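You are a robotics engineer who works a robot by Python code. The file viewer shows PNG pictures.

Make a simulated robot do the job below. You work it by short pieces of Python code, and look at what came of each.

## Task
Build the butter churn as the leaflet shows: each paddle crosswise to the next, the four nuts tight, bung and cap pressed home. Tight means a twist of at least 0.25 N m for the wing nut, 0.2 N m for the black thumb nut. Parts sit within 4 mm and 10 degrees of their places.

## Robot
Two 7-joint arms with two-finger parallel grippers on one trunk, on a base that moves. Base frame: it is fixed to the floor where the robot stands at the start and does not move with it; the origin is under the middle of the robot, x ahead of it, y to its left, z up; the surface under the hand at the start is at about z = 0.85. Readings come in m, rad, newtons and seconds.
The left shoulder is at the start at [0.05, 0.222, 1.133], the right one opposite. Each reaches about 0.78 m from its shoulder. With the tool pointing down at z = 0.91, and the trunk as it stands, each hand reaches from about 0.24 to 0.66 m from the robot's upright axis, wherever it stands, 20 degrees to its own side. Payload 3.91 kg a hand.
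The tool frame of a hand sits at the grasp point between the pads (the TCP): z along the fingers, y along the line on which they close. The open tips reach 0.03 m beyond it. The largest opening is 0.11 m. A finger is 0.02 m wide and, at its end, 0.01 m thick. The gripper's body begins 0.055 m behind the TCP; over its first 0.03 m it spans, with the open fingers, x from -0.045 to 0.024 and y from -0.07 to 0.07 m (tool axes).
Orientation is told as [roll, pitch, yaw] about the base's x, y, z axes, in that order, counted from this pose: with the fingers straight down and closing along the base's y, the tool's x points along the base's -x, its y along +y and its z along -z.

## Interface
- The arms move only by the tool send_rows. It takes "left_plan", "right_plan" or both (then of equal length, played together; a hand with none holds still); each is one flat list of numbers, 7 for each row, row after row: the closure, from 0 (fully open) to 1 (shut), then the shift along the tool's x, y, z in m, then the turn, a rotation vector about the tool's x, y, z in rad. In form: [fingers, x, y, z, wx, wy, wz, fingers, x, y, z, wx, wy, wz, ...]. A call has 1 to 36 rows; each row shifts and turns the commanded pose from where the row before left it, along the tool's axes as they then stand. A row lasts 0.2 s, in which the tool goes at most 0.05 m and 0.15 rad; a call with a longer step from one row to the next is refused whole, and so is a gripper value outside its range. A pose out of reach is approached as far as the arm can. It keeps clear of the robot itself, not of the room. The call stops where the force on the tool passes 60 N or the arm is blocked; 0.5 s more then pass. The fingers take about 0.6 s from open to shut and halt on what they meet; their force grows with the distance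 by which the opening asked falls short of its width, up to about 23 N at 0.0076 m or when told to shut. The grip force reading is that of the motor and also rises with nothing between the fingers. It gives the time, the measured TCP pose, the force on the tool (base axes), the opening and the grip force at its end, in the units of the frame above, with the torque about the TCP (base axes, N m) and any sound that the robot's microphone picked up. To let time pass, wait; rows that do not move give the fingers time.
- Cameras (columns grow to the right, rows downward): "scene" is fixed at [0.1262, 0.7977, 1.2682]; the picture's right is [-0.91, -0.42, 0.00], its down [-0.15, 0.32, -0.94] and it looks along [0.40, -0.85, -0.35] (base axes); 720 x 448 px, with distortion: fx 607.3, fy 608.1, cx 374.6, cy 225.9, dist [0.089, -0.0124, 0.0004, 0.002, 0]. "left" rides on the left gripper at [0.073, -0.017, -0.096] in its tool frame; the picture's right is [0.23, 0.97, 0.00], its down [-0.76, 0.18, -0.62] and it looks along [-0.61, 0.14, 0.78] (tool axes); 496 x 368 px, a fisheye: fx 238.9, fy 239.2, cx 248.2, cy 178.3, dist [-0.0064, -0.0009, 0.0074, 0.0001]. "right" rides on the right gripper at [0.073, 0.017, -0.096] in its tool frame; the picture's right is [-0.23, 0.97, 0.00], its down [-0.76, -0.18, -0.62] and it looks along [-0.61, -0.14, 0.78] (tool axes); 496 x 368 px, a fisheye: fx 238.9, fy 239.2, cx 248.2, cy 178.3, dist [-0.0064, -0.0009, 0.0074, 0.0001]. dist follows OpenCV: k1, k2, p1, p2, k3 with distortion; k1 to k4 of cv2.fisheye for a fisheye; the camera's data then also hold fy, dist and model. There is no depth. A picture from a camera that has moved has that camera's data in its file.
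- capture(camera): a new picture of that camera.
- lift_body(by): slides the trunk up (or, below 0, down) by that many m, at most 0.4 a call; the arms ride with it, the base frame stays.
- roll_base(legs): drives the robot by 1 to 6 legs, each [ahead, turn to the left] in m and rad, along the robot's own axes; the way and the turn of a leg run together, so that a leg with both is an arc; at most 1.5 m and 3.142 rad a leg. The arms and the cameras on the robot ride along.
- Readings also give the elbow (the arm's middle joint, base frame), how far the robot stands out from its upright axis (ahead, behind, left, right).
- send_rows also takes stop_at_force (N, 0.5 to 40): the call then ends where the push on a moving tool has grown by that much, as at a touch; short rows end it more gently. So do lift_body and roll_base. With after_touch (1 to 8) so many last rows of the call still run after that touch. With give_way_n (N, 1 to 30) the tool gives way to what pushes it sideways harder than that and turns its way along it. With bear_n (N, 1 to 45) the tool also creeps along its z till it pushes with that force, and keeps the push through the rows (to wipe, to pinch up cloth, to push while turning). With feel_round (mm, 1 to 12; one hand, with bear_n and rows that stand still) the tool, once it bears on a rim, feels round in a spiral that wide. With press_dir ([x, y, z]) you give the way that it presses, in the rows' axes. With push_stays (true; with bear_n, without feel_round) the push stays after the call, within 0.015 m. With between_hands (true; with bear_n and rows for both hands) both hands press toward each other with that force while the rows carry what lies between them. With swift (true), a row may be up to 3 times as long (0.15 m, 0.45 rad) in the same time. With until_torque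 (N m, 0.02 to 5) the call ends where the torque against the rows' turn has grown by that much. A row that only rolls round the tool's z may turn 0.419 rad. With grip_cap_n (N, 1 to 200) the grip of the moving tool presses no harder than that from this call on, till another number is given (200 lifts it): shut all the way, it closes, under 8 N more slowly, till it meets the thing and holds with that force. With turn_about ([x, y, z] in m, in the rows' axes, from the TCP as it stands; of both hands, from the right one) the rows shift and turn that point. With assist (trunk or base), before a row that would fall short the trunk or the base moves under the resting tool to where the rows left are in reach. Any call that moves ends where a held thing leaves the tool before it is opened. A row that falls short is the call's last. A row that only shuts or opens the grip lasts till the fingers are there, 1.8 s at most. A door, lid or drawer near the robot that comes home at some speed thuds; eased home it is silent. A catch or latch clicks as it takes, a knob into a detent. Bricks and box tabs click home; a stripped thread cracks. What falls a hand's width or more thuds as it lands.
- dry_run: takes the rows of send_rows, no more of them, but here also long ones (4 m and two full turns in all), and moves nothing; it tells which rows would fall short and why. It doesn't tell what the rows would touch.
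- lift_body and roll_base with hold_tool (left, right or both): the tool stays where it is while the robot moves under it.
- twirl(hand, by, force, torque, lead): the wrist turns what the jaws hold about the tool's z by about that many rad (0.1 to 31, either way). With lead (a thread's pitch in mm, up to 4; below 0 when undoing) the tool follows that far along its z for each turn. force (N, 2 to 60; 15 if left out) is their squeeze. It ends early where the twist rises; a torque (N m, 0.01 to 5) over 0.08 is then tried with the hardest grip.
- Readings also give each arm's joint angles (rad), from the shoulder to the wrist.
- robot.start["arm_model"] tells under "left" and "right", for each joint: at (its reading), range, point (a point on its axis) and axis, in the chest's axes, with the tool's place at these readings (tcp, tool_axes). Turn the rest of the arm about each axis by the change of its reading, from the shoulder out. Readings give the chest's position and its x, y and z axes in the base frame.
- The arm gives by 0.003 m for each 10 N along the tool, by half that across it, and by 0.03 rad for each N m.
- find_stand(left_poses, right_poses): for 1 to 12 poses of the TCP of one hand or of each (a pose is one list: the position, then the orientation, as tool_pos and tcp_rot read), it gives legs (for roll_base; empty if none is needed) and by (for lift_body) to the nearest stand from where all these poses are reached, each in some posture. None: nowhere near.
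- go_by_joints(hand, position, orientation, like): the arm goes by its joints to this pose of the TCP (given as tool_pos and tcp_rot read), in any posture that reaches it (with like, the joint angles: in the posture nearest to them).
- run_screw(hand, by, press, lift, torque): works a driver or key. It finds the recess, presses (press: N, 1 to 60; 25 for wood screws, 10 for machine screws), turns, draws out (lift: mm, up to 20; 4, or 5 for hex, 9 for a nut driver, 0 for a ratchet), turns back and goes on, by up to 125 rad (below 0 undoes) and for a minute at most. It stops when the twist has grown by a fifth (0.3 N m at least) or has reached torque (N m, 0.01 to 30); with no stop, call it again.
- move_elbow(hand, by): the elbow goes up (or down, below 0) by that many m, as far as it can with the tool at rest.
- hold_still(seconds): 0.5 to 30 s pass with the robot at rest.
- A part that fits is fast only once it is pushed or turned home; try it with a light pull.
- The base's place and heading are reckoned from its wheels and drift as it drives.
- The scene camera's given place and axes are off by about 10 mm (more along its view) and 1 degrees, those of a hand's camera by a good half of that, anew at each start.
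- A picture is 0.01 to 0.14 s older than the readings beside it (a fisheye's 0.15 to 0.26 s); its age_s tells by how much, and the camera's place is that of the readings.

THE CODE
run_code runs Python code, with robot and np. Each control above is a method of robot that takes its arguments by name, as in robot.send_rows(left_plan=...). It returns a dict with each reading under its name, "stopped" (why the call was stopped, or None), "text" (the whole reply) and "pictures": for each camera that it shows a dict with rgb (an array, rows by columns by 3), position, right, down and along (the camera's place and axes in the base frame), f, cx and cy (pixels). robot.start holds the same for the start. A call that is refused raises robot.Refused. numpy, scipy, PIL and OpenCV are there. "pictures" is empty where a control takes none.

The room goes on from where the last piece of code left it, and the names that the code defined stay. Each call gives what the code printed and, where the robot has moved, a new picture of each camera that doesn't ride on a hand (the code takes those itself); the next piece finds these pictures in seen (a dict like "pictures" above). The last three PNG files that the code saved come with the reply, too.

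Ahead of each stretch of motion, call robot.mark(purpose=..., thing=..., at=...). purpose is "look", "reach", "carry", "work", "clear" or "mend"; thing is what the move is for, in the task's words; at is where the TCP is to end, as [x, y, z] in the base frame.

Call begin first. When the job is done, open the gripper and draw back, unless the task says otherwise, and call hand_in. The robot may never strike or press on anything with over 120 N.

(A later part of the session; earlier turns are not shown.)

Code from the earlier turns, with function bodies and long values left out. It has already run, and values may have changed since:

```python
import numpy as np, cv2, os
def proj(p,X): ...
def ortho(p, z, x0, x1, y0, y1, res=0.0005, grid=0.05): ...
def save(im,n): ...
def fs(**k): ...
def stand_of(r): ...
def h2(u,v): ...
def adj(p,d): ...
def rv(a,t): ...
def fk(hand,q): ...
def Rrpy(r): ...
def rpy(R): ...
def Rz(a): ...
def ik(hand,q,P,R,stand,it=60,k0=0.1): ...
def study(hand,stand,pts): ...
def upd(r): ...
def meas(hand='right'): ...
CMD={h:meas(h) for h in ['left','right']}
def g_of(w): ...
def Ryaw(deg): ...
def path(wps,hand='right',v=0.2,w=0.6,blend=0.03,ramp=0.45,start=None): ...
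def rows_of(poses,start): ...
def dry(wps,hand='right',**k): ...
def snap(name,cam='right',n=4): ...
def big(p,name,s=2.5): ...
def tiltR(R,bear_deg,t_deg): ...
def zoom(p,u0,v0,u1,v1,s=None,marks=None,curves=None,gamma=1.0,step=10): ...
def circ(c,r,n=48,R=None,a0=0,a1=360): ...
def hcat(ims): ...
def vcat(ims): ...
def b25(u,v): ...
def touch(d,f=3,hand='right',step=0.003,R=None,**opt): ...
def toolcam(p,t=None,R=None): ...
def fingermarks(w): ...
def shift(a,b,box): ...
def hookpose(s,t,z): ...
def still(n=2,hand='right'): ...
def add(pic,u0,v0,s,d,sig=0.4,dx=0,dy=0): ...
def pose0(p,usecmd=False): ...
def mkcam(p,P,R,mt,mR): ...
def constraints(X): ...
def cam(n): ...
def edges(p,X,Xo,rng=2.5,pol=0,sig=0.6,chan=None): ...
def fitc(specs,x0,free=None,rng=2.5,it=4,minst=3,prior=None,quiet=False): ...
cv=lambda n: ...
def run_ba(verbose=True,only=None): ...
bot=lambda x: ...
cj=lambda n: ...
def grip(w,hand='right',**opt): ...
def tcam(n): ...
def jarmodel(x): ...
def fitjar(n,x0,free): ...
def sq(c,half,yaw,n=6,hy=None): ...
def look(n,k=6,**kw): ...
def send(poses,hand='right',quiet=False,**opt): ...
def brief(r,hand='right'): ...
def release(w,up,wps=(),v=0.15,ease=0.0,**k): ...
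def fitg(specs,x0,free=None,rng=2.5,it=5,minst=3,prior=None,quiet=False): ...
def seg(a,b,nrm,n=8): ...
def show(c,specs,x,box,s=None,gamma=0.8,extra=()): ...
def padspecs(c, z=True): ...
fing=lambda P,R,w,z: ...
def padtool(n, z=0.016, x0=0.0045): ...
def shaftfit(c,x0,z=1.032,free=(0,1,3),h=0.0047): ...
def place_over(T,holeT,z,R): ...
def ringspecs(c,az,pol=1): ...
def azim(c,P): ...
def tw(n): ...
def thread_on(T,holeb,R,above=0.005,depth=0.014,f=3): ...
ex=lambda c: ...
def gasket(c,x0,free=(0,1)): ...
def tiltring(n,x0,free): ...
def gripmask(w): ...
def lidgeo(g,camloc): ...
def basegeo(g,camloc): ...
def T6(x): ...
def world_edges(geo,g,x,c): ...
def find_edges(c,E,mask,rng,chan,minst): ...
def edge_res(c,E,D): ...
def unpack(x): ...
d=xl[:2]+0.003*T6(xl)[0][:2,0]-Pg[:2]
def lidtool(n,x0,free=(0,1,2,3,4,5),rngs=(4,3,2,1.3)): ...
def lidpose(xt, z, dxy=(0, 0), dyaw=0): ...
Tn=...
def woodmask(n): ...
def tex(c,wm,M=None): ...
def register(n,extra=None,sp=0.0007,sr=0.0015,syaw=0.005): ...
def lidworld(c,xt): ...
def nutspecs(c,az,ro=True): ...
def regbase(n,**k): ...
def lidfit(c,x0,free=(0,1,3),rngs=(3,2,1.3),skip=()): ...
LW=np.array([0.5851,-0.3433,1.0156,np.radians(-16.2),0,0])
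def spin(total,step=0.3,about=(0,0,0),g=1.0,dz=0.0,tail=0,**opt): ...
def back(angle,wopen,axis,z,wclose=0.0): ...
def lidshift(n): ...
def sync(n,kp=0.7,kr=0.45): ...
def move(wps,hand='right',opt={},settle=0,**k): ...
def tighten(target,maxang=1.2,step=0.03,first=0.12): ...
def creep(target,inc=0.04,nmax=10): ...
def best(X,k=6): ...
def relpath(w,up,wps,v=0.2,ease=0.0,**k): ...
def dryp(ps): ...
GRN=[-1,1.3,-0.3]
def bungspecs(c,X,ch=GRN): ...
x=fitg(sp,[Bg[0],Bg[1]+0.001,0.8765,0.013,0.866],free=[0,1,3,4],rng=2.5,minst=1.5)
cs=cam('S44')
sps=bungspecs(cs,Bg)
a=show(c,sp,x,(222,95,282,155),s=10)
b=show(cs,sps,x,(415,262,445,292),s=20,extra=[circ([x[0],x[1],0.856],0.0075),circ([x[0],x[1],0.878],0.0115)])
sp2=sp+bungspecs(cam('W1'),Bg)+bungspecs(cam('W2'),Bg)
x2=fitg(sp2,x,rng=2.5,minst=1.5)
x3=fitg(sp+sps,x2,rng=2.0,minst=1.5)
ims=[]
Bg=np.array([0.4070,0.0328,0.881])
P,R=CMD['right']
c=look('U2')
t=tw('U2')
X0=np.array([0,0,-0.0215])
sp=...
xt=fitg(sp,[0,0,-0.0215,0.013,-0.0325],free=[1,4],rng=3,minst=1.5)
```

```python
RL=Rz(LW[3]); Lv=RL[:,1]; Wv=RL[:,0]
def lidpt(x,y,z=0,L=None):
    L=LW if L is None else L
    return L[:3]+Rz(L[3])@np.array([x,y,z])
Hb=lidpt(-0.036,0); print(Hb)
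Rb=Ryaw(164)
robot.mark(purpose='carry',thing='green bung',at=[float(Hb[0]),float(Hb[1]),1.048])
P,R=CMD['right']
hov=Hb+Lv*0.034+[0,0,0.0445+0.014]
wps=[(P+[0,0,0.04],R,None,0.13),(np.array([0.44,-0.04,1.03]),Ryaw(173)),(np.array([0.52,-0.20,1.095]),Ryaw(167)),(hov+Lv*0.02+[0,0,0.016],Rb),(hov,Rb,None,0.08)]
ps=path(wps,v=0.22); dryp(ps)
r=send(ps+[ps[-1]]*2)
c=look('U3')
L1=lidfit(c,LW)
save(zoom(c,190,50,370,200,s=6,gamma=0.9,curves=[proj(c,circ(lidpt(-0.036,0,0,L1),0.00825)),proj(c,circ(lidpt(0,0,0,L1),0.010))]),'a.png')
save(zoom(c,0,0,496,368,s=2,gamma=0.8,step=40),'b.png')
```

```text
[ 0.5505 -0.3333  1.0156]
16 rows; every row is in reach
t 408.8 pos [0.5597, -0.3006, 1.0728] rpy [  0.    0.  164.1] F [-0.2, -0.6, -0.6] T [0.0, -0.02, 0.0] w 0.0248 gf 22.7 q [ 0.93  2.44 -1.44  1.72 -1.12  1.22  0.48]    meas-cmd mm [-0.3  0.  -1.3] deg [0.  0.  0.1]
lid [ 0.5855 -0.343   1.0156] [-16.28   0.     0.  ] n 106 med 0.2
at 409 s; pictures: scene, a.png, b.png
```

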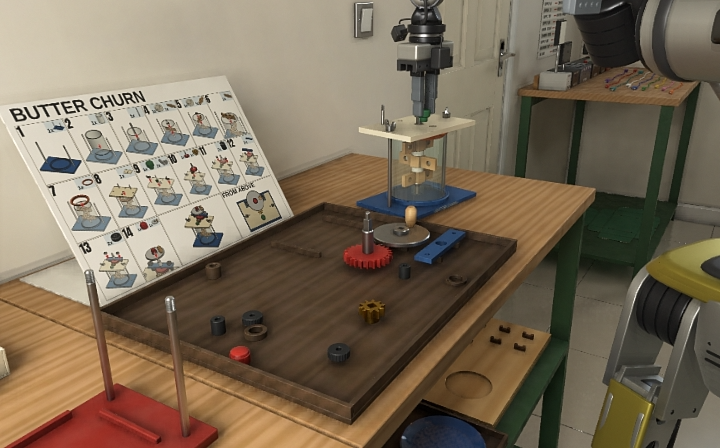

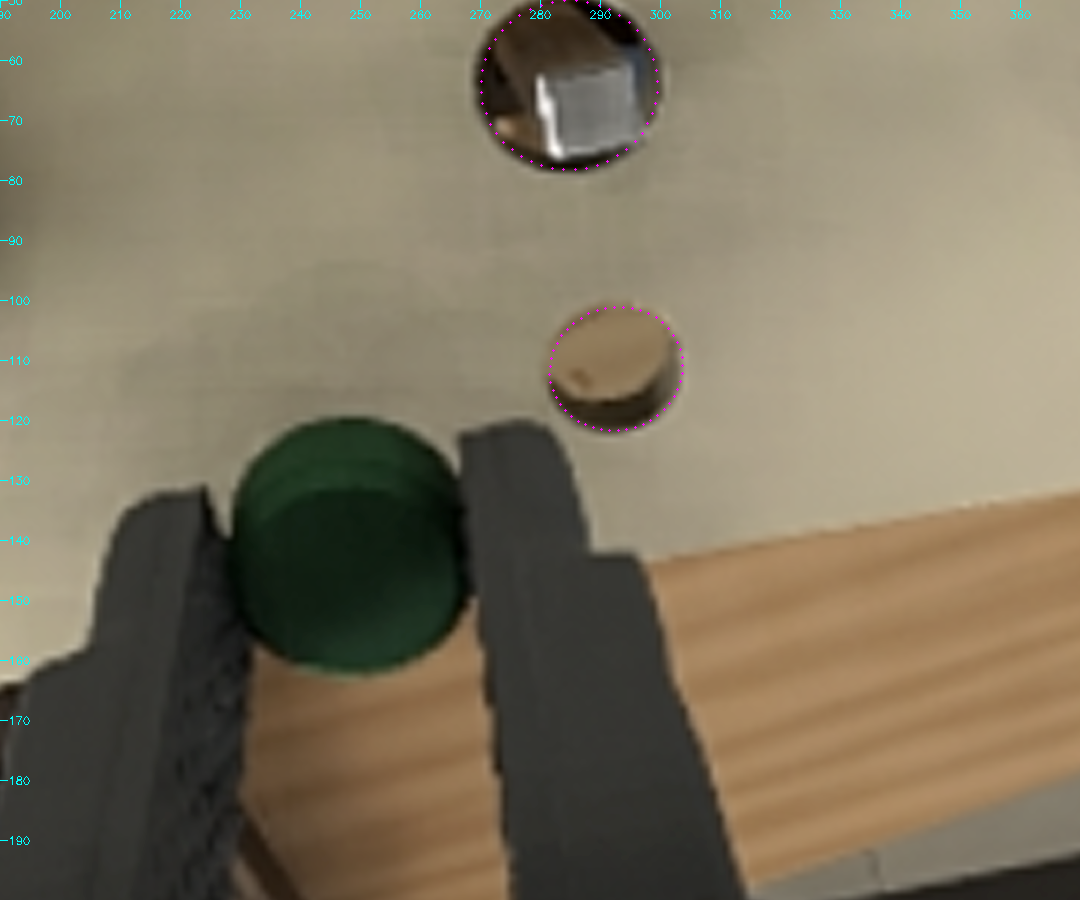

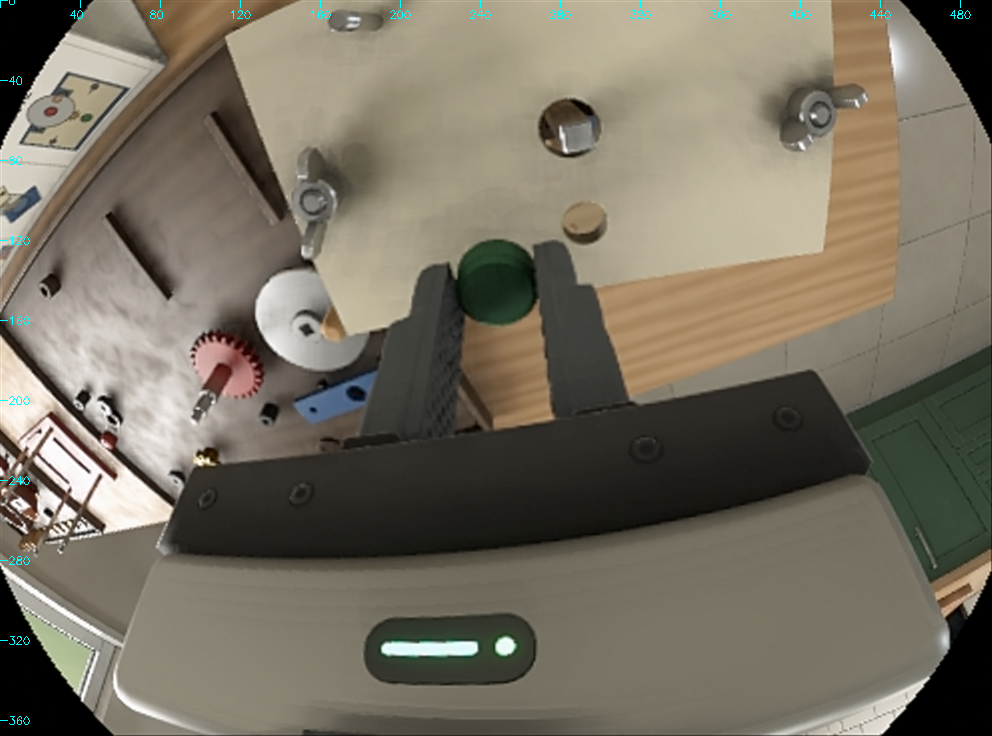

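```python
hs=lambda c,pol=1:[(c,lambda x,dr:circ(x[:3],x[3]+dr,48),pol)]
xh=fitg(hs(c),np.r_[lidpt(-0.036,0,0,L1),0.00825],free=[0,1,3])
xc=fitg(hs(c),np.r_[lidpt(0,0,0,L1),0.0105],free=[0,1,3])
print('in lid frame',Rz(L1[3]).T@(xh[:3]-L1[:3]),Rz(L1[3]).T@(xc[:3]-L1[:3]))
save(zoom(c,260,45,320,130,s=11,gamma=0.9,curves=[proj(c,circ(xh[:3],xh[3])),proj(c,circ(xc[:3],xc[3])),proj(c,sq(Tn,0.005,-16))]),'a.png')
r=thread_on(xh[:3],np.array([0,0,0.0445]),Rb,above=0.005,depth=0.014,f=3)
print('plug depth mm',(1.0156-(meas()[0][2]-0.0445))*1e3)
```

```text
fit [ 0.5513 -0.3326  1.0156  0.0086] n 48 med px 0.12
fit [ 0.5857 -0.3429  1.0156  0.0106] n 47 med px 0.11
in lid frame [-0.0358  0.0004  0.    ] [0.0001 0.0002 0.    ]
t 410.1 pos [0.5506, -0.3319, 1.0649] rpy [  0.    0.  164.1] F [-0.8, 0.5, -0.2] T [0.01, -0.01, -0.01] w 0.0248 gf 22.9 q [ 0.97  2.47 -1.52  1.68 -1.12  1.21  0.39]    meas-cmd mm [-0.7  0.7 -0.2] deg [0.  0.  0.1]
t 411.8 pos [0.5501, -0.3328, 1.0554] rpy [  0.   -0.1 164.1] F [0.1, 0.1, -2.0] T [0.01, -0.04, 0.03] w 0.0248 gf 22.8 q [ 0.97  2.46 -1.55  1.68 -1.12  1.18  0.39]
   >> stopped in row 6 (right hand): touch    meas-cmd mm [-0.6 -0.1  0. ] deg [0.03 0.11 0.1 ]
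plug depth mm 4.7000000000001485
at 412 s; pictures: scene, a.png
```

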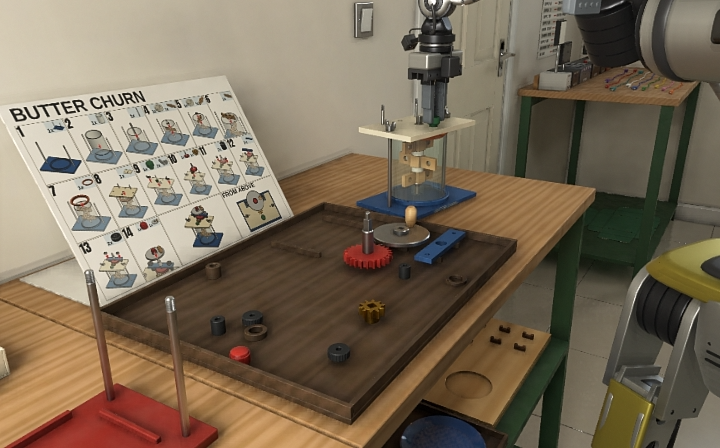

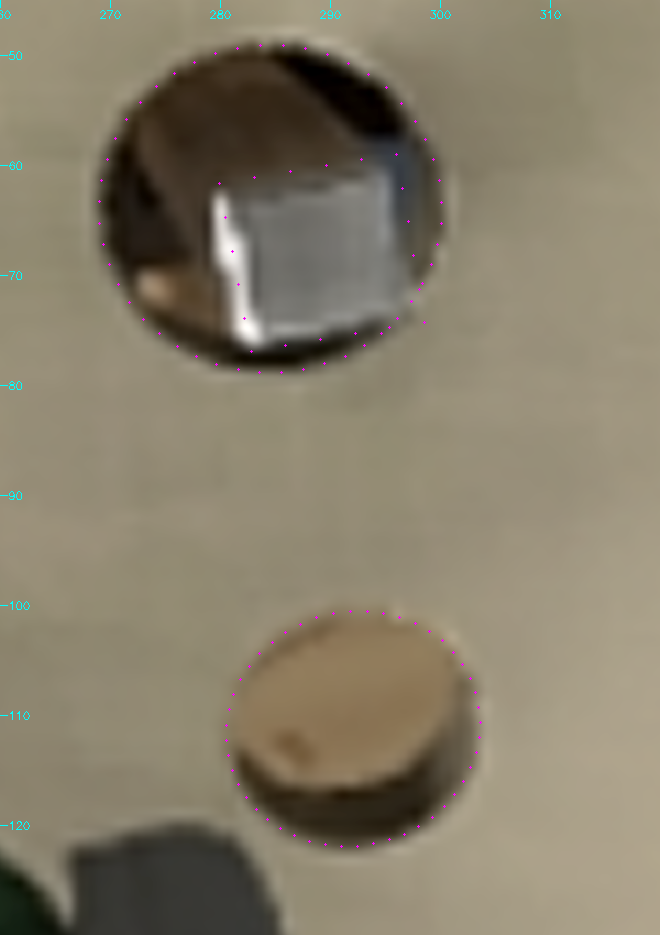

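```python
robot.mark(purpose='work',thing='green bung',at=[0.551,-0.3326,1.048])
P,R=CMD['right']
r=send([(P+[0,0,-0.002*k],R,1.0) for k in range(1,7)]+[(P+[0,0,-0.012],R,1.0)]*2)
print('plug depth mm',(1.0156-(meas()[0][2]-0.0445))*1e3)
snap('U4',n=4); snap('S45','scene',8)
t=tw('U4'); xt2=fitg(sp:=[(t,lambda x,dr:circ([x[0],x[1],x[2]],x[3]+dr,14,None,230,310),-1,GRN),(t,lambda x,dr:circ([x[0],x[1],x[4]],x[3]+dr,14,None,45,135),-1,GRN)],xt,free=[2,4],rng=3,minst=1.5)
save(hcat([show(t,sp,xt,(200,105,300,185),s=6),zoom(cam('S45'),400,95,460,145,s=9.6,gamma=0.9)]),'a.png')
```

```text
t 413.4 pos [0.551, -0.3321, 1.0492] rpy [ -0.2   0.2 163.9] F [-0.8, 0.6, 13.2] T [0.08, 0.03, -0.01] w 0.0248 gf 22.9 q [ 0.98  2.45 -1.57  1.67 -1.13  1.16  0.39]
   >> heard: snap    meas-cmd mm [0.3 0.6 5.8] deg [ 0.17 -0.23 -0.08]
plug depth mm 10.900000000000132
fit [ 0.      0.     -0.0218  0.013  -0.0311] n 28 med px 0.2
at 413 s; pictures: scene, a.png
```

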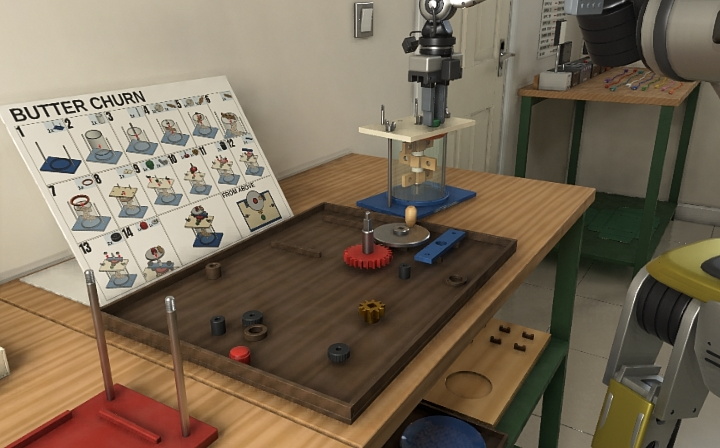

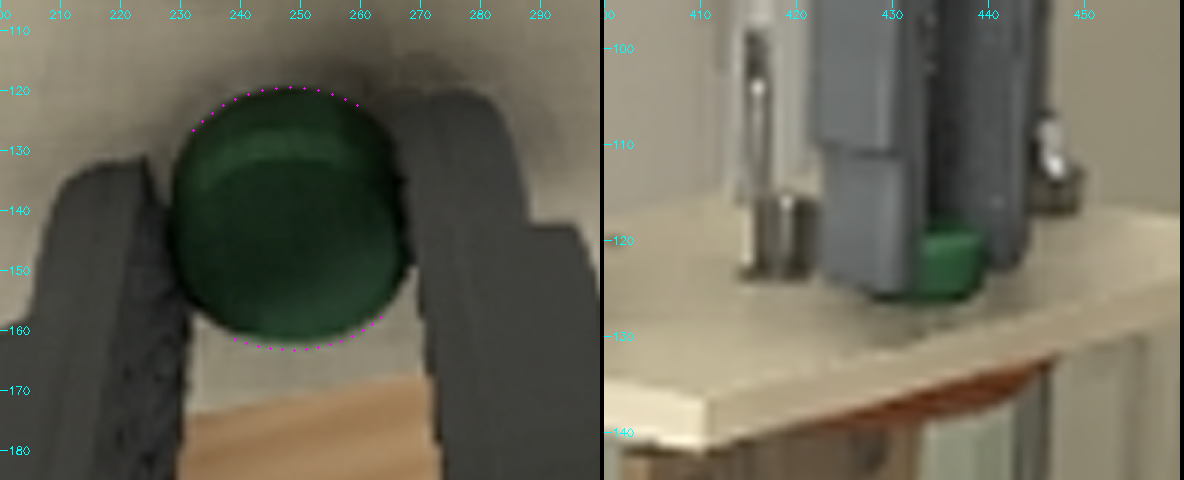

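```python
P,R=CMD['right']
r=send([(P+[0,0,-0.003],R,1.0)]*2)
z0=meas()[0][2]
r=send([(np.r_[P[:2],z0-0.003],R,1.0),(np.r_[P[:2],z0+0.0005],R,1.0),(np.r_[P[:2],z0+0.0022],R,1.0),(np.r_[P[:2],z0+0.0022],R,1.0)])
```

```text
t 413.9 pos [0.551, -0.3322, 1.0491] rpy [ -0.2   0.3 163.9] F [-0.4, -0.1, 19.0] T [0.1, 0.02, 0.02] w 0.0248 gf 22.6 q [ 0.98  2.45 -1.57  1.67 -1.13  1.16  0.39]    meas-cmd mm [0.3 0.5 8.7] deg [ 0.14 -0.34 -0.13]
t 414.8 pos [0.5513, -0.3322, 1.0492] rpy [  0.   -0.1 164.1] F [0.1, -0.4, -4.5] T [0.03, -0.01, 0.0] w 0.0248 gf 22.9 q [ 0.97  2.45 -1.56  1.68 -1.12  1.17  0.39]    meas-cmd mm [ 0.6  0.5 -2.1] deg [0.03 0.11 0.1 ]
at 415 s; pictures: scene
```

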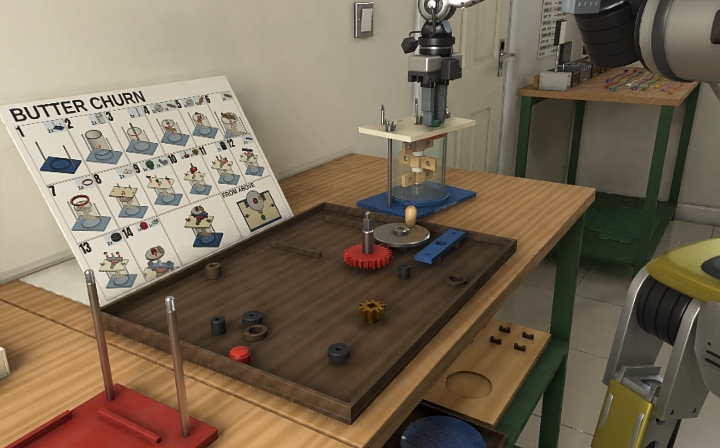

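```python
Pn=np.array([0.4392,0.1592,0.879])
def ortho(c,X,half=0.025,n=500,gamma=0.8):
    # top view on the plane z=X[2]; up = +x, left = +y
    g=np.linspace(half,-half,n); xx,yy=np.meshgrid(g,g,indexing='ij')
    Q=np.c_[X[0]+xx.ravel(),X[1]+yy.ravel(),np.full(n*n,X[2])]; uv=proj(c,Q).reshape(n,n,2).astype(np.float32)
    im=cv2.remap(c['rgb'],uv[...,0],uv[...,1],cv2.INTER_CUBIC)
    return np.ascontiguousarray((255*(im/255.)**gamma).astype(np.uint8))
def odraw(im,X,half,Q,col=(255,0,255)):
    n=im.shape[0]
    for q in np.array(Q).reshape(-1,3): cv2.circle(im,(int(round((half-(q[1]-X[1]))/(2*half)*(n-1))),int(round((half-(q[0]-X[0]))/(2*half)*(n-1)))),1,col,-1)
    return im
ims=[odraw(ortho(cam(n),Pn,n=360),Pn,0.025,circ(Pn,0.018)) for n in['N2','N1','U1','G2','X2','S44']]
save(vcat([hcat(ims[:3]),hcat(ims[3:])]),'a.png')
```

```text
at 415 s; pictures: a.png
```

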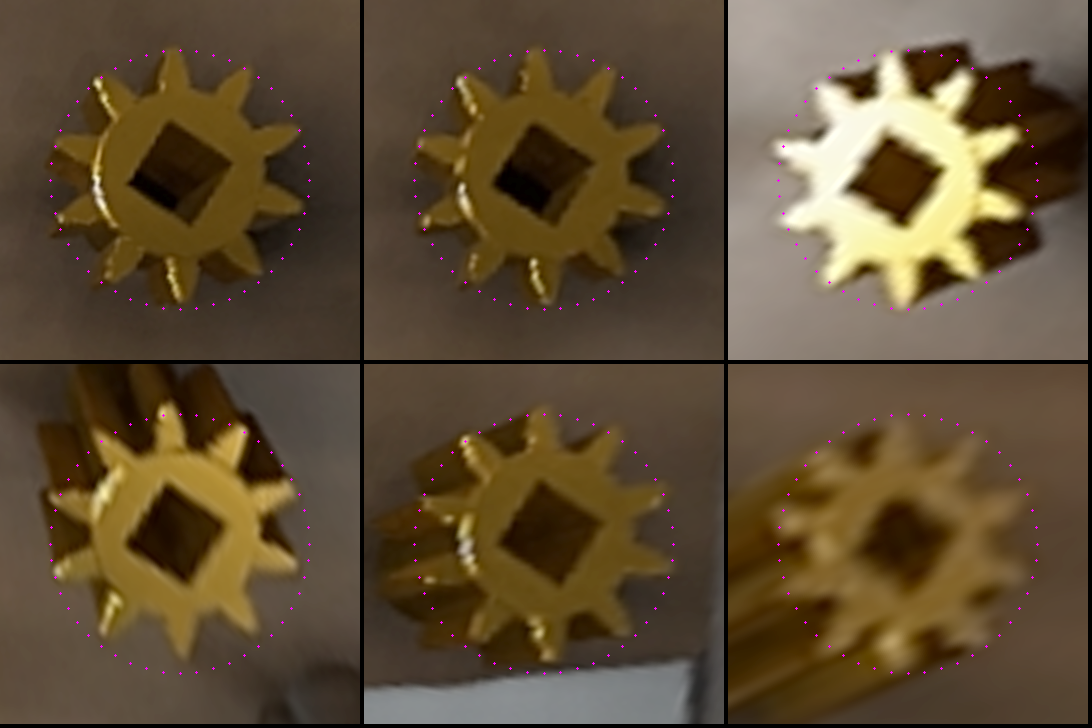

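```python
Pn=np.array([0.4397,0.160,0.879])
robot.mark(purpose='reach',thing='brass pinion',at=[0.4397,0.160,0.90])
ps=relpath(0.045,0.035,[(np.array([0.52,-0.20,1.085]),Ryaw(159)),(np.array([0.45,0.08,1.0]),Ryaw(148),0.055),(Pn+[0,0,0.075],Ryaw(145),0.055),(Pn+[0,0,0.055],Ryaw(145),0.055,0.1)],v=0.22,ease=-0.002)
dryp(ps)
r=send(ps+[ps[-1]]*2)
c=look('V1'); snap('S46','scene',8)
save(hcat([odraw(ortho(c,Pn,n=600),Pn,0.025,circ(Pn,0.018)),zoom(cam('S46'),400,95,460,145,s=12,gamma=0.9)]),'a.png')
```

```text
20 rows; every row is in reach
t 419.9 pos [0.4393, 0.161, 0.9372] rpy [ -0.2  -0.3 145.1] F [0.6, -0.5, -0.4] T [-0.02, 0.0, 0.01] w 0.0545 gf 0.0 q [ 0.58  0.97 -0.7   2.02 -2.02  1.75  2.36]    meas-cmd mm [-0.4  1.   3.2] deg [0.31 0.14 0.07]
at 420 s; pictures: scene, a.png
```

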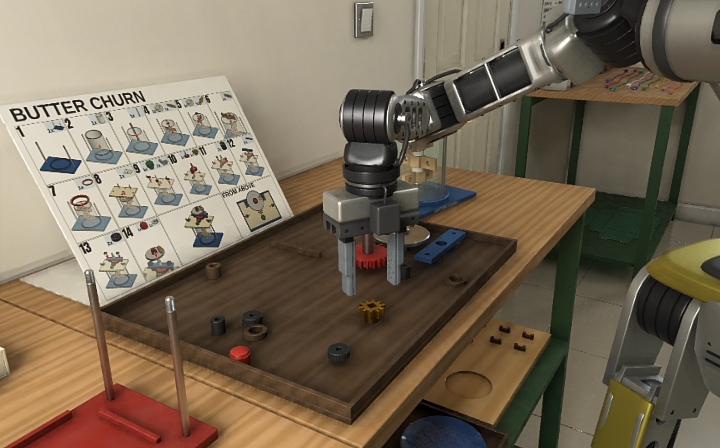

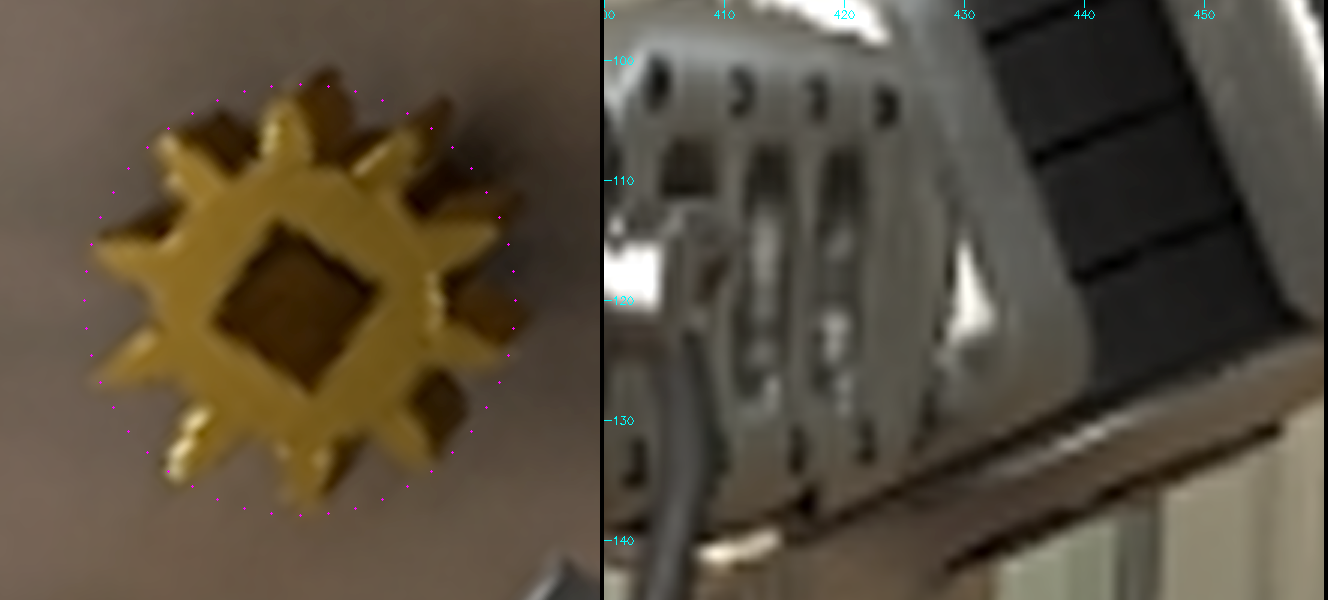

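```python
def sqspecs(c,pol,which=range(4),n=8,fr=0.7,ch=None):
    # x: cx,cy,z,half,yaw(rad/100 scale)
    def mk(k):
        def f(x,dr):
            a=x[4]*100+k*np.pi/2; nr=np.array([np.cos(a),np.sin(a),0]); tg=np.array([-nr[1],nr[0],0])
            return np.array(x[:3])+nr*(x[3]+dr)+np.linspace(-fr,fr,n)[:,None]*x[3]*tg
        return f
    return [(c,mk(k),pol) if ch is None else (c,mk(k),pol,ch) for k in which]
sp=sqspecs(c,1)
xp=fitg(sp,[0.4393,0.1603,0.879,0.0053,np.radians(55)/100],free=[0,1,3,4]); print('yaw',np.degrees(xp[4]*100))
xp2=fitg(sp+sqspecs(cam('N2'),1)+sqspecs(cam('G2'),1)+sqspecs(cam('U1'),1),xp); print('yaw',np.degrees(xp2[4]*100))
save(odraw(ortho(c,Pn,n=600),Pn,0.025,np.vstack([s[1](xp,0) for s in sp])),'a.png')
```

```text
fit [0.4392 0.1604 0.879  0.0054 0.0097] n 32 med px 0.1
yaw 55.38474999415486
fit [0.4392 0.1605 0.879  0.0053 0.0097] n 89 med px 0.19
yaw 55.430474773530676
at 420 s; pictures: a.png
```

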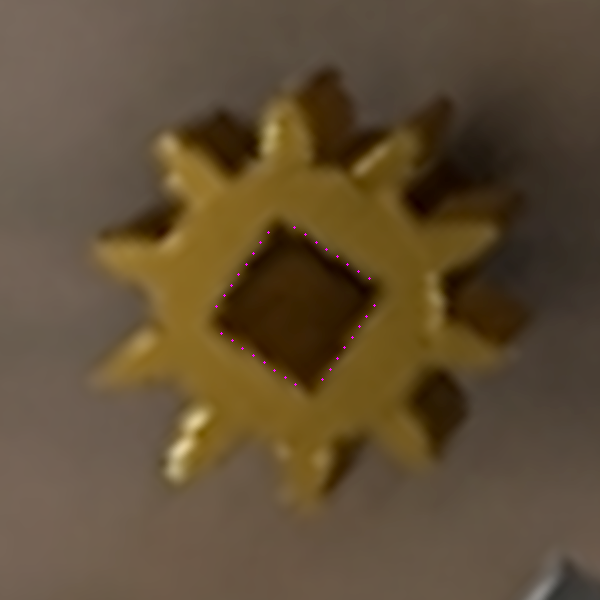

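```python
Rn=Ryaw(145.4)
move([(np.array([xp[0],xp[1],0.915]),Rn,0.052),(np.array([xp[0],xp[1],0.9005]),Rn,0.048)],v=0.08,ramp=0.3)
grip(0.0); P,R=CMD['right']; send([(P,R,1.0)])
c=look('V2'); t=tw('V2'); zt=0.879-CMD['right'][0][2]; print(zt)
sp=sqspecs(t,1)
xt=fitg(sp,[0,0,zt,0.0054,0],free=[0,1,3,4]); print('yaw',np.degrees(xt[4]*100))
X=np.array([0,0,zt]); save(hcat([odraw(ortho(t,X,n=600,gamma=0.6),X,0.025,np.vstack([s[1](xt,0) for s in sp])),zoom(t,200,105,300,190,s=6,gamma=0.6)]),'a.png')
```

```text
t 421.3 pos [0.4405, 0.159, 0.8995] rpy [  0.2   0.1 145.1] F [-0.1, 0.6, 0.9] T [-0.03, -0.02, -0.01] w 0.0478 gf 0.0 q [ 0.53  0.95 -0.74  1.96 -2.1   1.67  2.33]    meas-cmd mm [ 1.3 -1.4 -1. ] deg [-0.21  0.   -0.33]
t 421.9 pos [0.4404, 0.1589, 0.8993] rpy [  0.2   0.1 145.1] F [-0.4, -0.4, 0.8] T [-0.03, 0.0, 0.0] w 0.0333 gf 22.8 q [ 0.53  0.95 -0.74  1.96 -2.1   1.67  2.33]    meas-cmd mm [ 1.2 -1.5 -1.2] deg [-0.21  0.   -0.33]
t 422.2 pos [0.4404, 0.1589, 0.8993] rpy [  0.2   0.1 145.1] F [0.2, -0.6, 0.9] T [0.03, 0.0, 0.02] w 0.0333 gf 22.4 q [ 0.53  0.95 -0.74  1.96 -2.1   1.67  2.33]    meas-cmd mm [ 1.2 -1.5 -1.2] deg [-0.21  0.   -0.33]
-0.020817937417087262
fit [-0.0002 -0.0004 -0.0208  0.0054  0.0002] n 32 med px 0.09
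yaw 1.1942967954066732
at 422 s; pictures: scene, a.png
```

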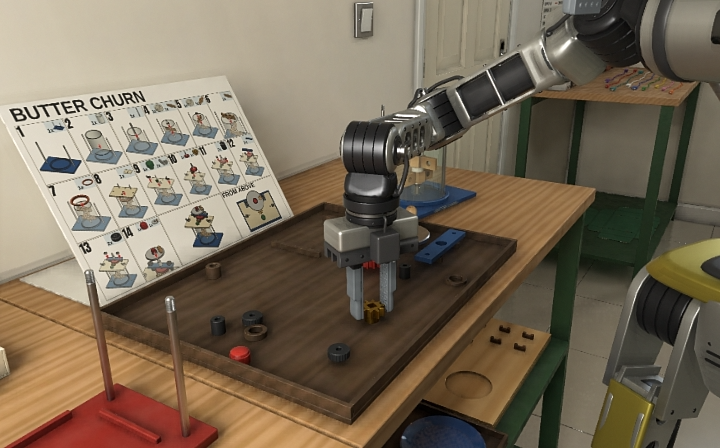

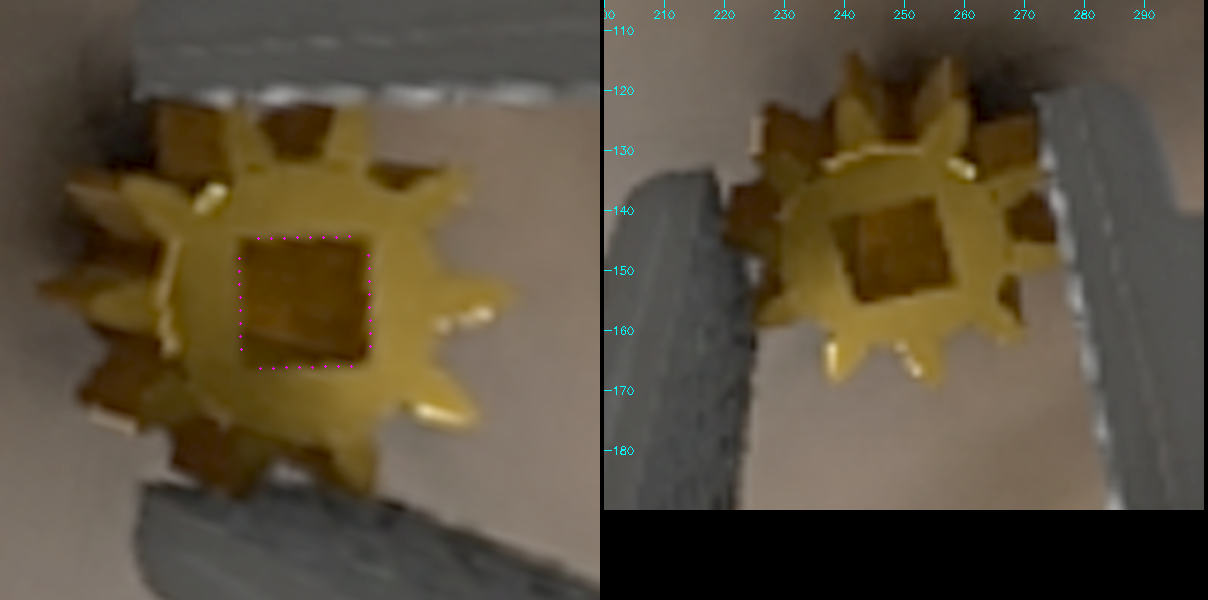

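```python
holeP=np.array([xt[1],xt[0],0.0438]); dyaw=np.degrees(xt[4]*100)
Rb=Ryaw(164-dyaw)
robot.mark(purpose='carry',thing='brass pinion',at=[0.5858,-0.3432,1.05])
P,R=CMD['right']
hov=Tn+Lv*0.038+[0,0,0.0438+0.011]
wps=[(P+[0,0,0.04],R,None,0.13),(np.array([0.455,0.07,1.02]),Ryaw(149)),(np.array([0.535,-0.19,1.105]),Ryaw(159)),(hov+Lv*0.02-Wv*0.008+[0,0,0.014],Rb),(hov,Rb,None,0.08)]
ps=path(wps,v=0.22); dryp(ps)
r=send(ps+[ps[-1]]*2)
c=look('V3'); t=tw('V3')
xt3=fitg(sqspecs(t,1),xt,free=[0,1,4]); print('yaw',np.degrees(xt3[4]*100))
L1=lidfit(c,LW)
save(zoom(c,200,70,350,190,s=7,gamma=0.8,curves=[proj(c,circ(lidpt(0,0,0,L1),0.0106)),proj(c,sq(Tn,0.005,-16))]),'a.png')
save(zoom(c,0,0,496,368,s=2,gamma=0.8,step=40),'b.png')
```

```text
19 rows; every row is in reach
t 426.5 pos [0.5975, -0.3057, 1.0861] rpy [ -0.1   0.  162.7] F [-0.1, 0.5, -0.9] T [0.0, 0.0, 0.0] w 0.0333 gf 23.2 q [ 0.95  2.33 -1.38  1.54 -1.14  1.33  0.48]    meas-cmd mm [ 0.8  1.6 -0.2] deg [ 0.11 -0.03 -0.09]
fit [-0.0003 -0.0004 -0.0208  0.0054  0.0002] n 20 med px 0.1
yaw 1.0394489507398383
lid [ 0.5842 -0.3431  1.0156] [-16.15   0.     0.  ] n 81 med 0.3
at 427 s; pictures: scene, a.png, b.png
```

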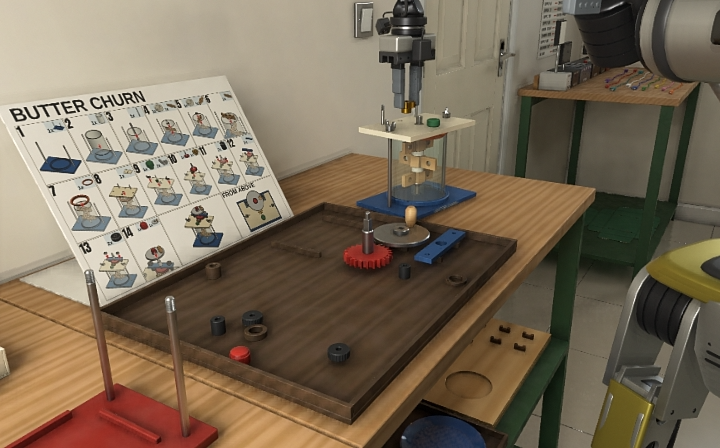

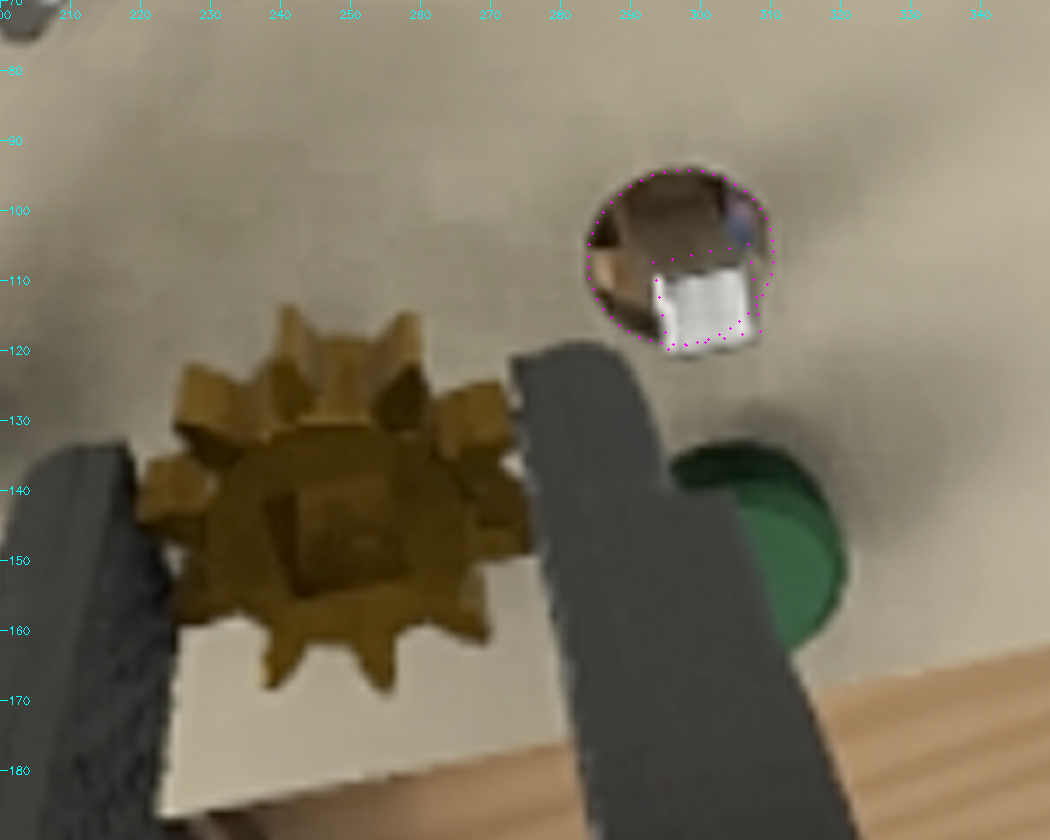

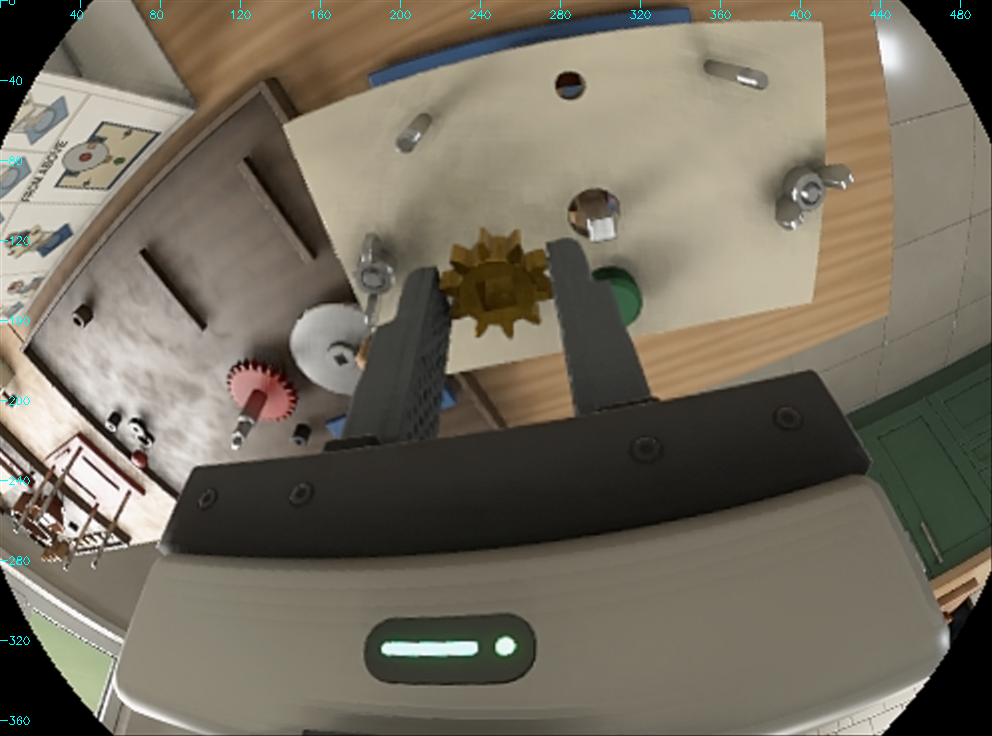

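```python
c3=cam('U3'); out=[]
xcV=fitg([(c,lambda x,dr:circ(x[:3],x[3]+dr,40,None,-16-130,-16+130),1)],np.r_[lidpt(0,0,0,L1),0.0106],free=[0,1])
for z in(1.030,1.0315,1.033):
    a=fitg(sqspecs(c,-1),[0.5848,-0.3438,z,0.0047,np.radians(-16)/100],free=[0,1,3,4],quiet=True)
    b=fitg(sqspecs(c3,-1),[0.5858,-0.3435,z,0.0047,np.radians(-16)/100],free=[0,1,3,4],quiet=True)
    print(z,'V3',np.round((a[:2]-xcV[:2])*1e3,2),round(a[3]*1e3,2),round(np.degrees(a[4]*100),1),'U3',np.round((b[:2]-xc[:2])*1e3,2),round(b[3]*1e3,2),round(np.degrees(b[4]*100),1))
    if z==1.0315: xs=a; xs3=b
X=np.array([0.585,-0.343,1.0315])
save(hcat([odraw(ortho(cc,X,half=0.015,n=500),X,0.015,np.vstack([s[1](xx,0) for s in sqspecs(cc,1)])) for cc,xx in[(c,xs),(c3,xs3)]]),'a.png')
```

```text
fit [ 0.5845 -0.3429  1.0156  0.0106] n 40 med px 0.12
1.03 V3 [-0.46  0.16] 4.41 -16.8 U3 [ 0.4  -0.33] 4.95 -14.7
1.0315 V3 [0.27 0.15] 4.37 -16.9 U3 [-0.11 -1.09] 4.06 -11.8
1.033 V3 [1.04 0.12] 4.33 -17.2 U3 [ 0.31 -1.02] 4.01 -11.7
at 427 s; pictures: a.png
```

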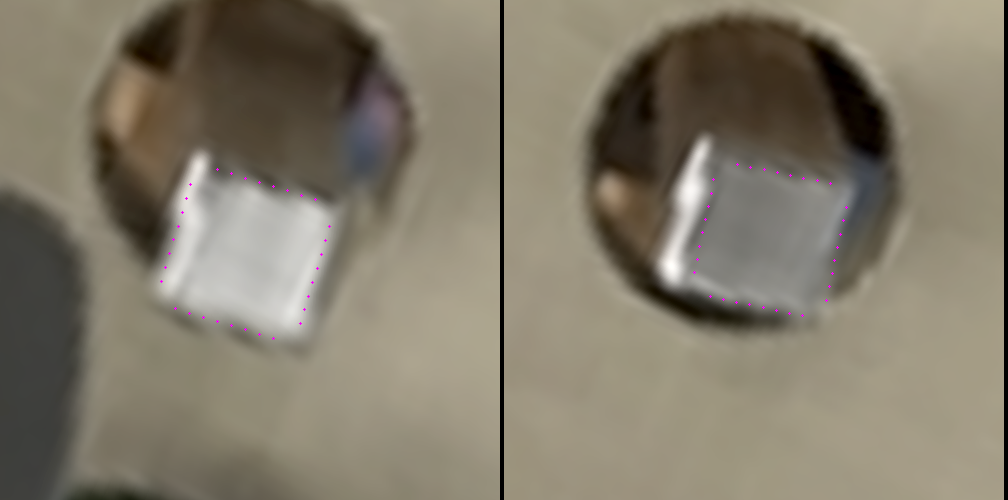

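```python
Ts=np.array([0.5846,-0.3432,1.0315]); Rb=Ryaw(162)
r=thread_on(Ts,holeP,Rb,above=0.004,depth=0.030,f=3)
print('pinion bottom z',meas()[0][2]-0.0438)
c=look('V4'); t=tw('V4'); snap('S47','scene',8)
save(hcat([zoom(t,200,95,300,190,s=6,gamma=0.7),zoom(cam('S47'),390,90,450,140,s=11.4,gamma=0.9)]),'a.png')
```

```text
t 427.8 pos [0.5855, -0.3441, 1.0794] rpy [ -0.1   0.1 162.3] F [-0.3, 0.6, -1.3] T [-0.02, -0.03, -0.02] w 0.0333 gf 22.5 q [ 1.02  2.37 -1.46  1.48 -1.15  1.33  0.38]    meas-cmd mm [ 0.6 -0.6  0.1] deg [ 0.09 -0.09  0.26]
t 430.2 pos [0.585, -0.3439, 1.0578] rpy [ -0.1   0.1 162.3] F [0.0, 0.6, -0.4] T [0.0, 0.01, 0.01] w 0.0333 gf 23.1 q [ 1.03  2.35 -1.52  1.49 -1.16  1.28  0.38]
   >> stopped in row 10 (right hand): touch    meas-cmd mm [ 0.  -0.2  0. ] deg [ 0.09 -0.09  0.26]
pinion bottom z 1.014
at 430 s; pictures: scene, a.png
```

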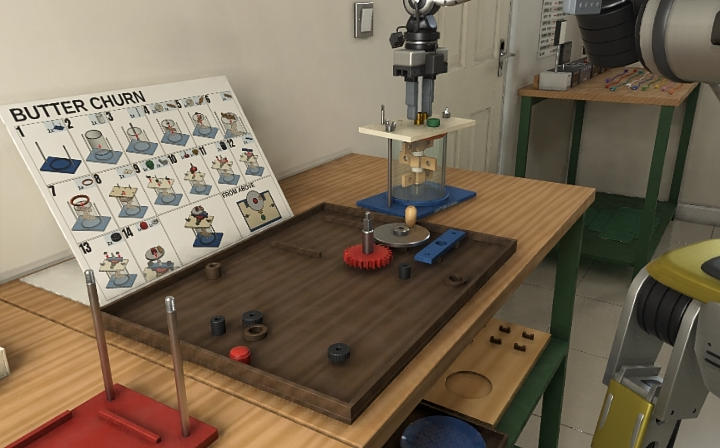

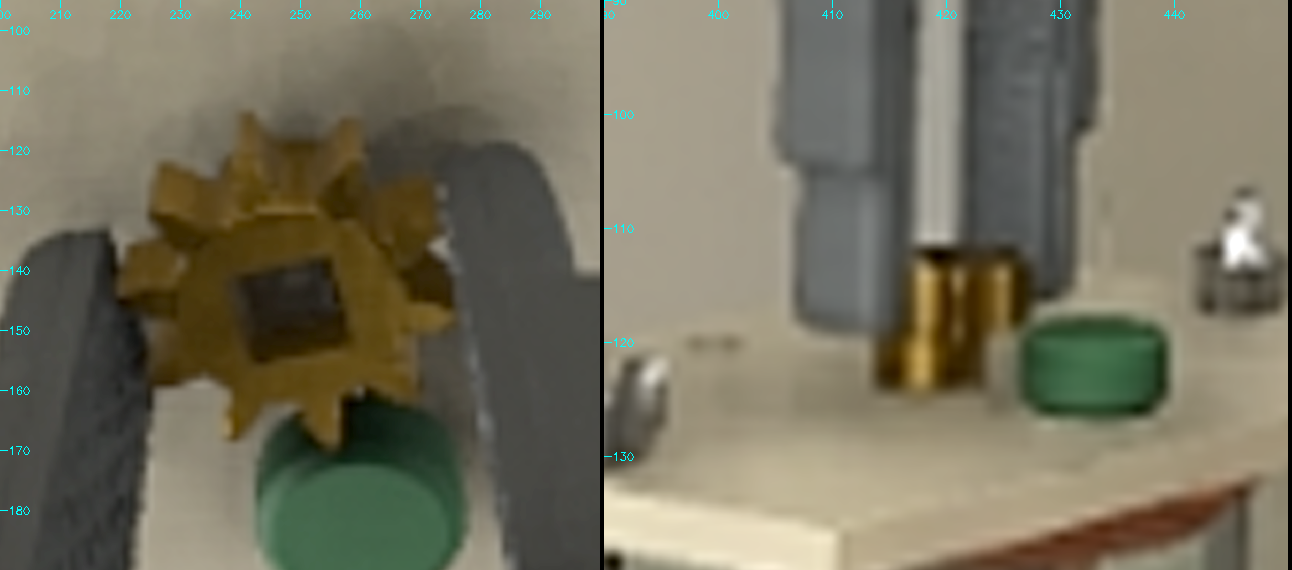

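```python
xt4=fitg(sqspecs(t,1),xt3,free=[0,1,4]); print('yaw',np.degrees(xt4[4]*100))
xt4z=fitg(sqspecs(t,1),xt3,free=[0,2,4])
L2=lidfit(c,LW)
# refit V3 consistently, and tie both to the pivot hole
for nm,cc,LL in[('V3',cam('V3'),L1),('V4',c,L2)]:
    xv=fitg(hs(cc),np.r_[lidpt(0.0514,0,0,LL),0.0045],free=[0,1,3]); print(nm,'pivot hole',np.round(xv,4))
    if nm=='V3': d=xcV[:2]-xv[:2]
    else: print('centre hole now',xv[:2]+d); Hc=xv[:2]+d
P,R=CMD['right']; print('pinion axis',(P+R@np.array([xt4[1],xt4[0],0.04]))[:2], 'cmd',P)
save(zoom(c,0,0,496,368,s=2,gamma=0.8,step=40),'b.png')
```

```text
fit [-0.0001 -0.0003 -0.0208  0.0054  0.0002] n 28 med px 0.11
yaw 0.8754178882320233
fit [-0.0001 -0.0004 -0.0209  0.0054  0.0001] n 28 med px 0.1
lid [ 0.5836 -0.3433  1.0156] [-16.29   0.     0.  ] n 59 med 0.24
fit [ 0.6336 -0.3573  1.0156  0.0054] n 48 med px 0.1
V3 pivot hole [ 0.6336 -0.3573  1.0156  0.0054]
fit [ 0.6334 -0.3572  1.0156  0.0054] n 48 med px 0.09
V4 pivot hole [ 0.6334 -0.3572  1.0156  0.0054]
centre hole now [ 0.5843 -0.3428]
pinion axis [ 0.5848 -0.3437] cmd [ 0.5851 -0.344   1.0582]
at 430 s; pictures: b.png
```

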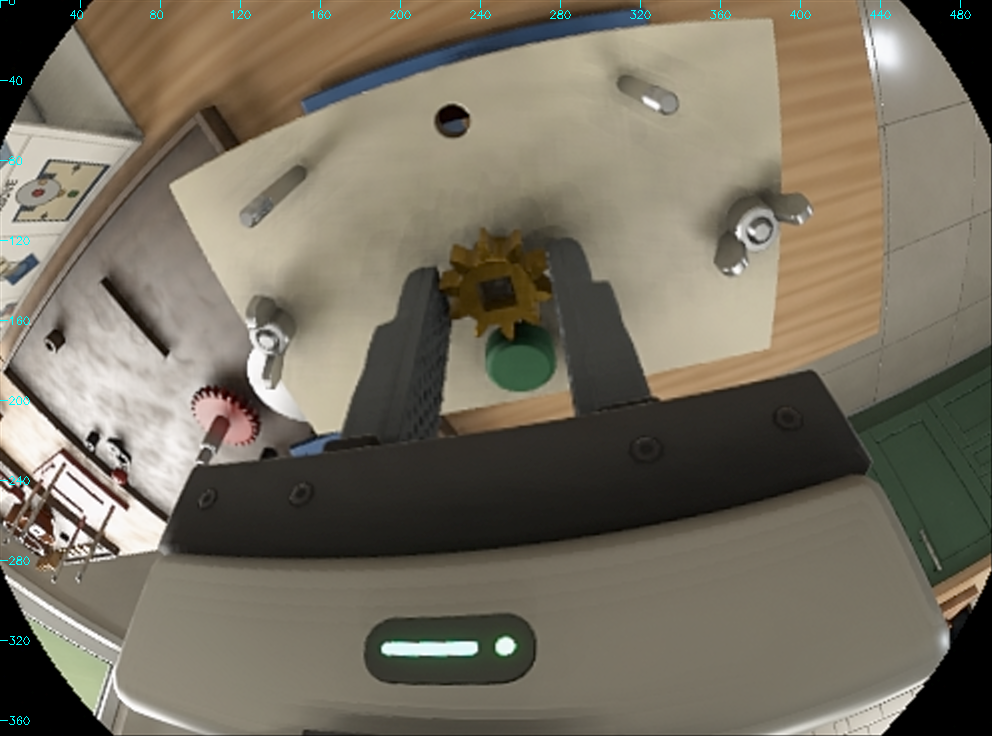

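```python
P,R=CMD['right']; d=np.array([-0.0005,0.0010,0.0004])
send([(P+d,R,1.0)])
r=touch([0,0,-0.015],f=4,step=0.002)
print('pinion bottom z',meas()[0][2]-0.0438)
c=look('V5'); t=tw('V5'); snap('S48','scene',8)
save(hcat([zoom(t,200,95,300,190,s=6,gamma=0.7),zoom(cam('S48'),390,90,450,140,s=11.4,gamma=0.9)]),'a.png')
```

```text
t 430.9 pos [0.585, -0.3433, 1.0584] rpy [ -0.1   0.1 162.3] F [0.3, 0.0, -1.3] T [-0.01, 0.02, -0.01] w 0.0333 gf 22.9 q [ 1.03  2.35 -1.51  1.5  -1.16  1.28  0.39]    meas-cmd mm [ 0.4 -0.3 -0.2] deg [ 0.05 -0.06  0.14]
t 433.0 pos [0.5857, -0.3433, 1.0467] rpy [ -0.1   0.1 162.3] F [0.8, -1.0, -0.7] T [-0.01, 0.0, 0.03] w 0.0333 gf 23.0 q [ 1.03  2.34 -1.54  1.5  -1.16  1.25  0.39]
   >> stopped in row 8 (right hand): touch    meas-cmd mm [ 0.5 -0.2  0. ] deg [ 0.05 -0.06  0.14]
pinion bottom z 1.0029
at 433 s; pictures: scene, a.png
```

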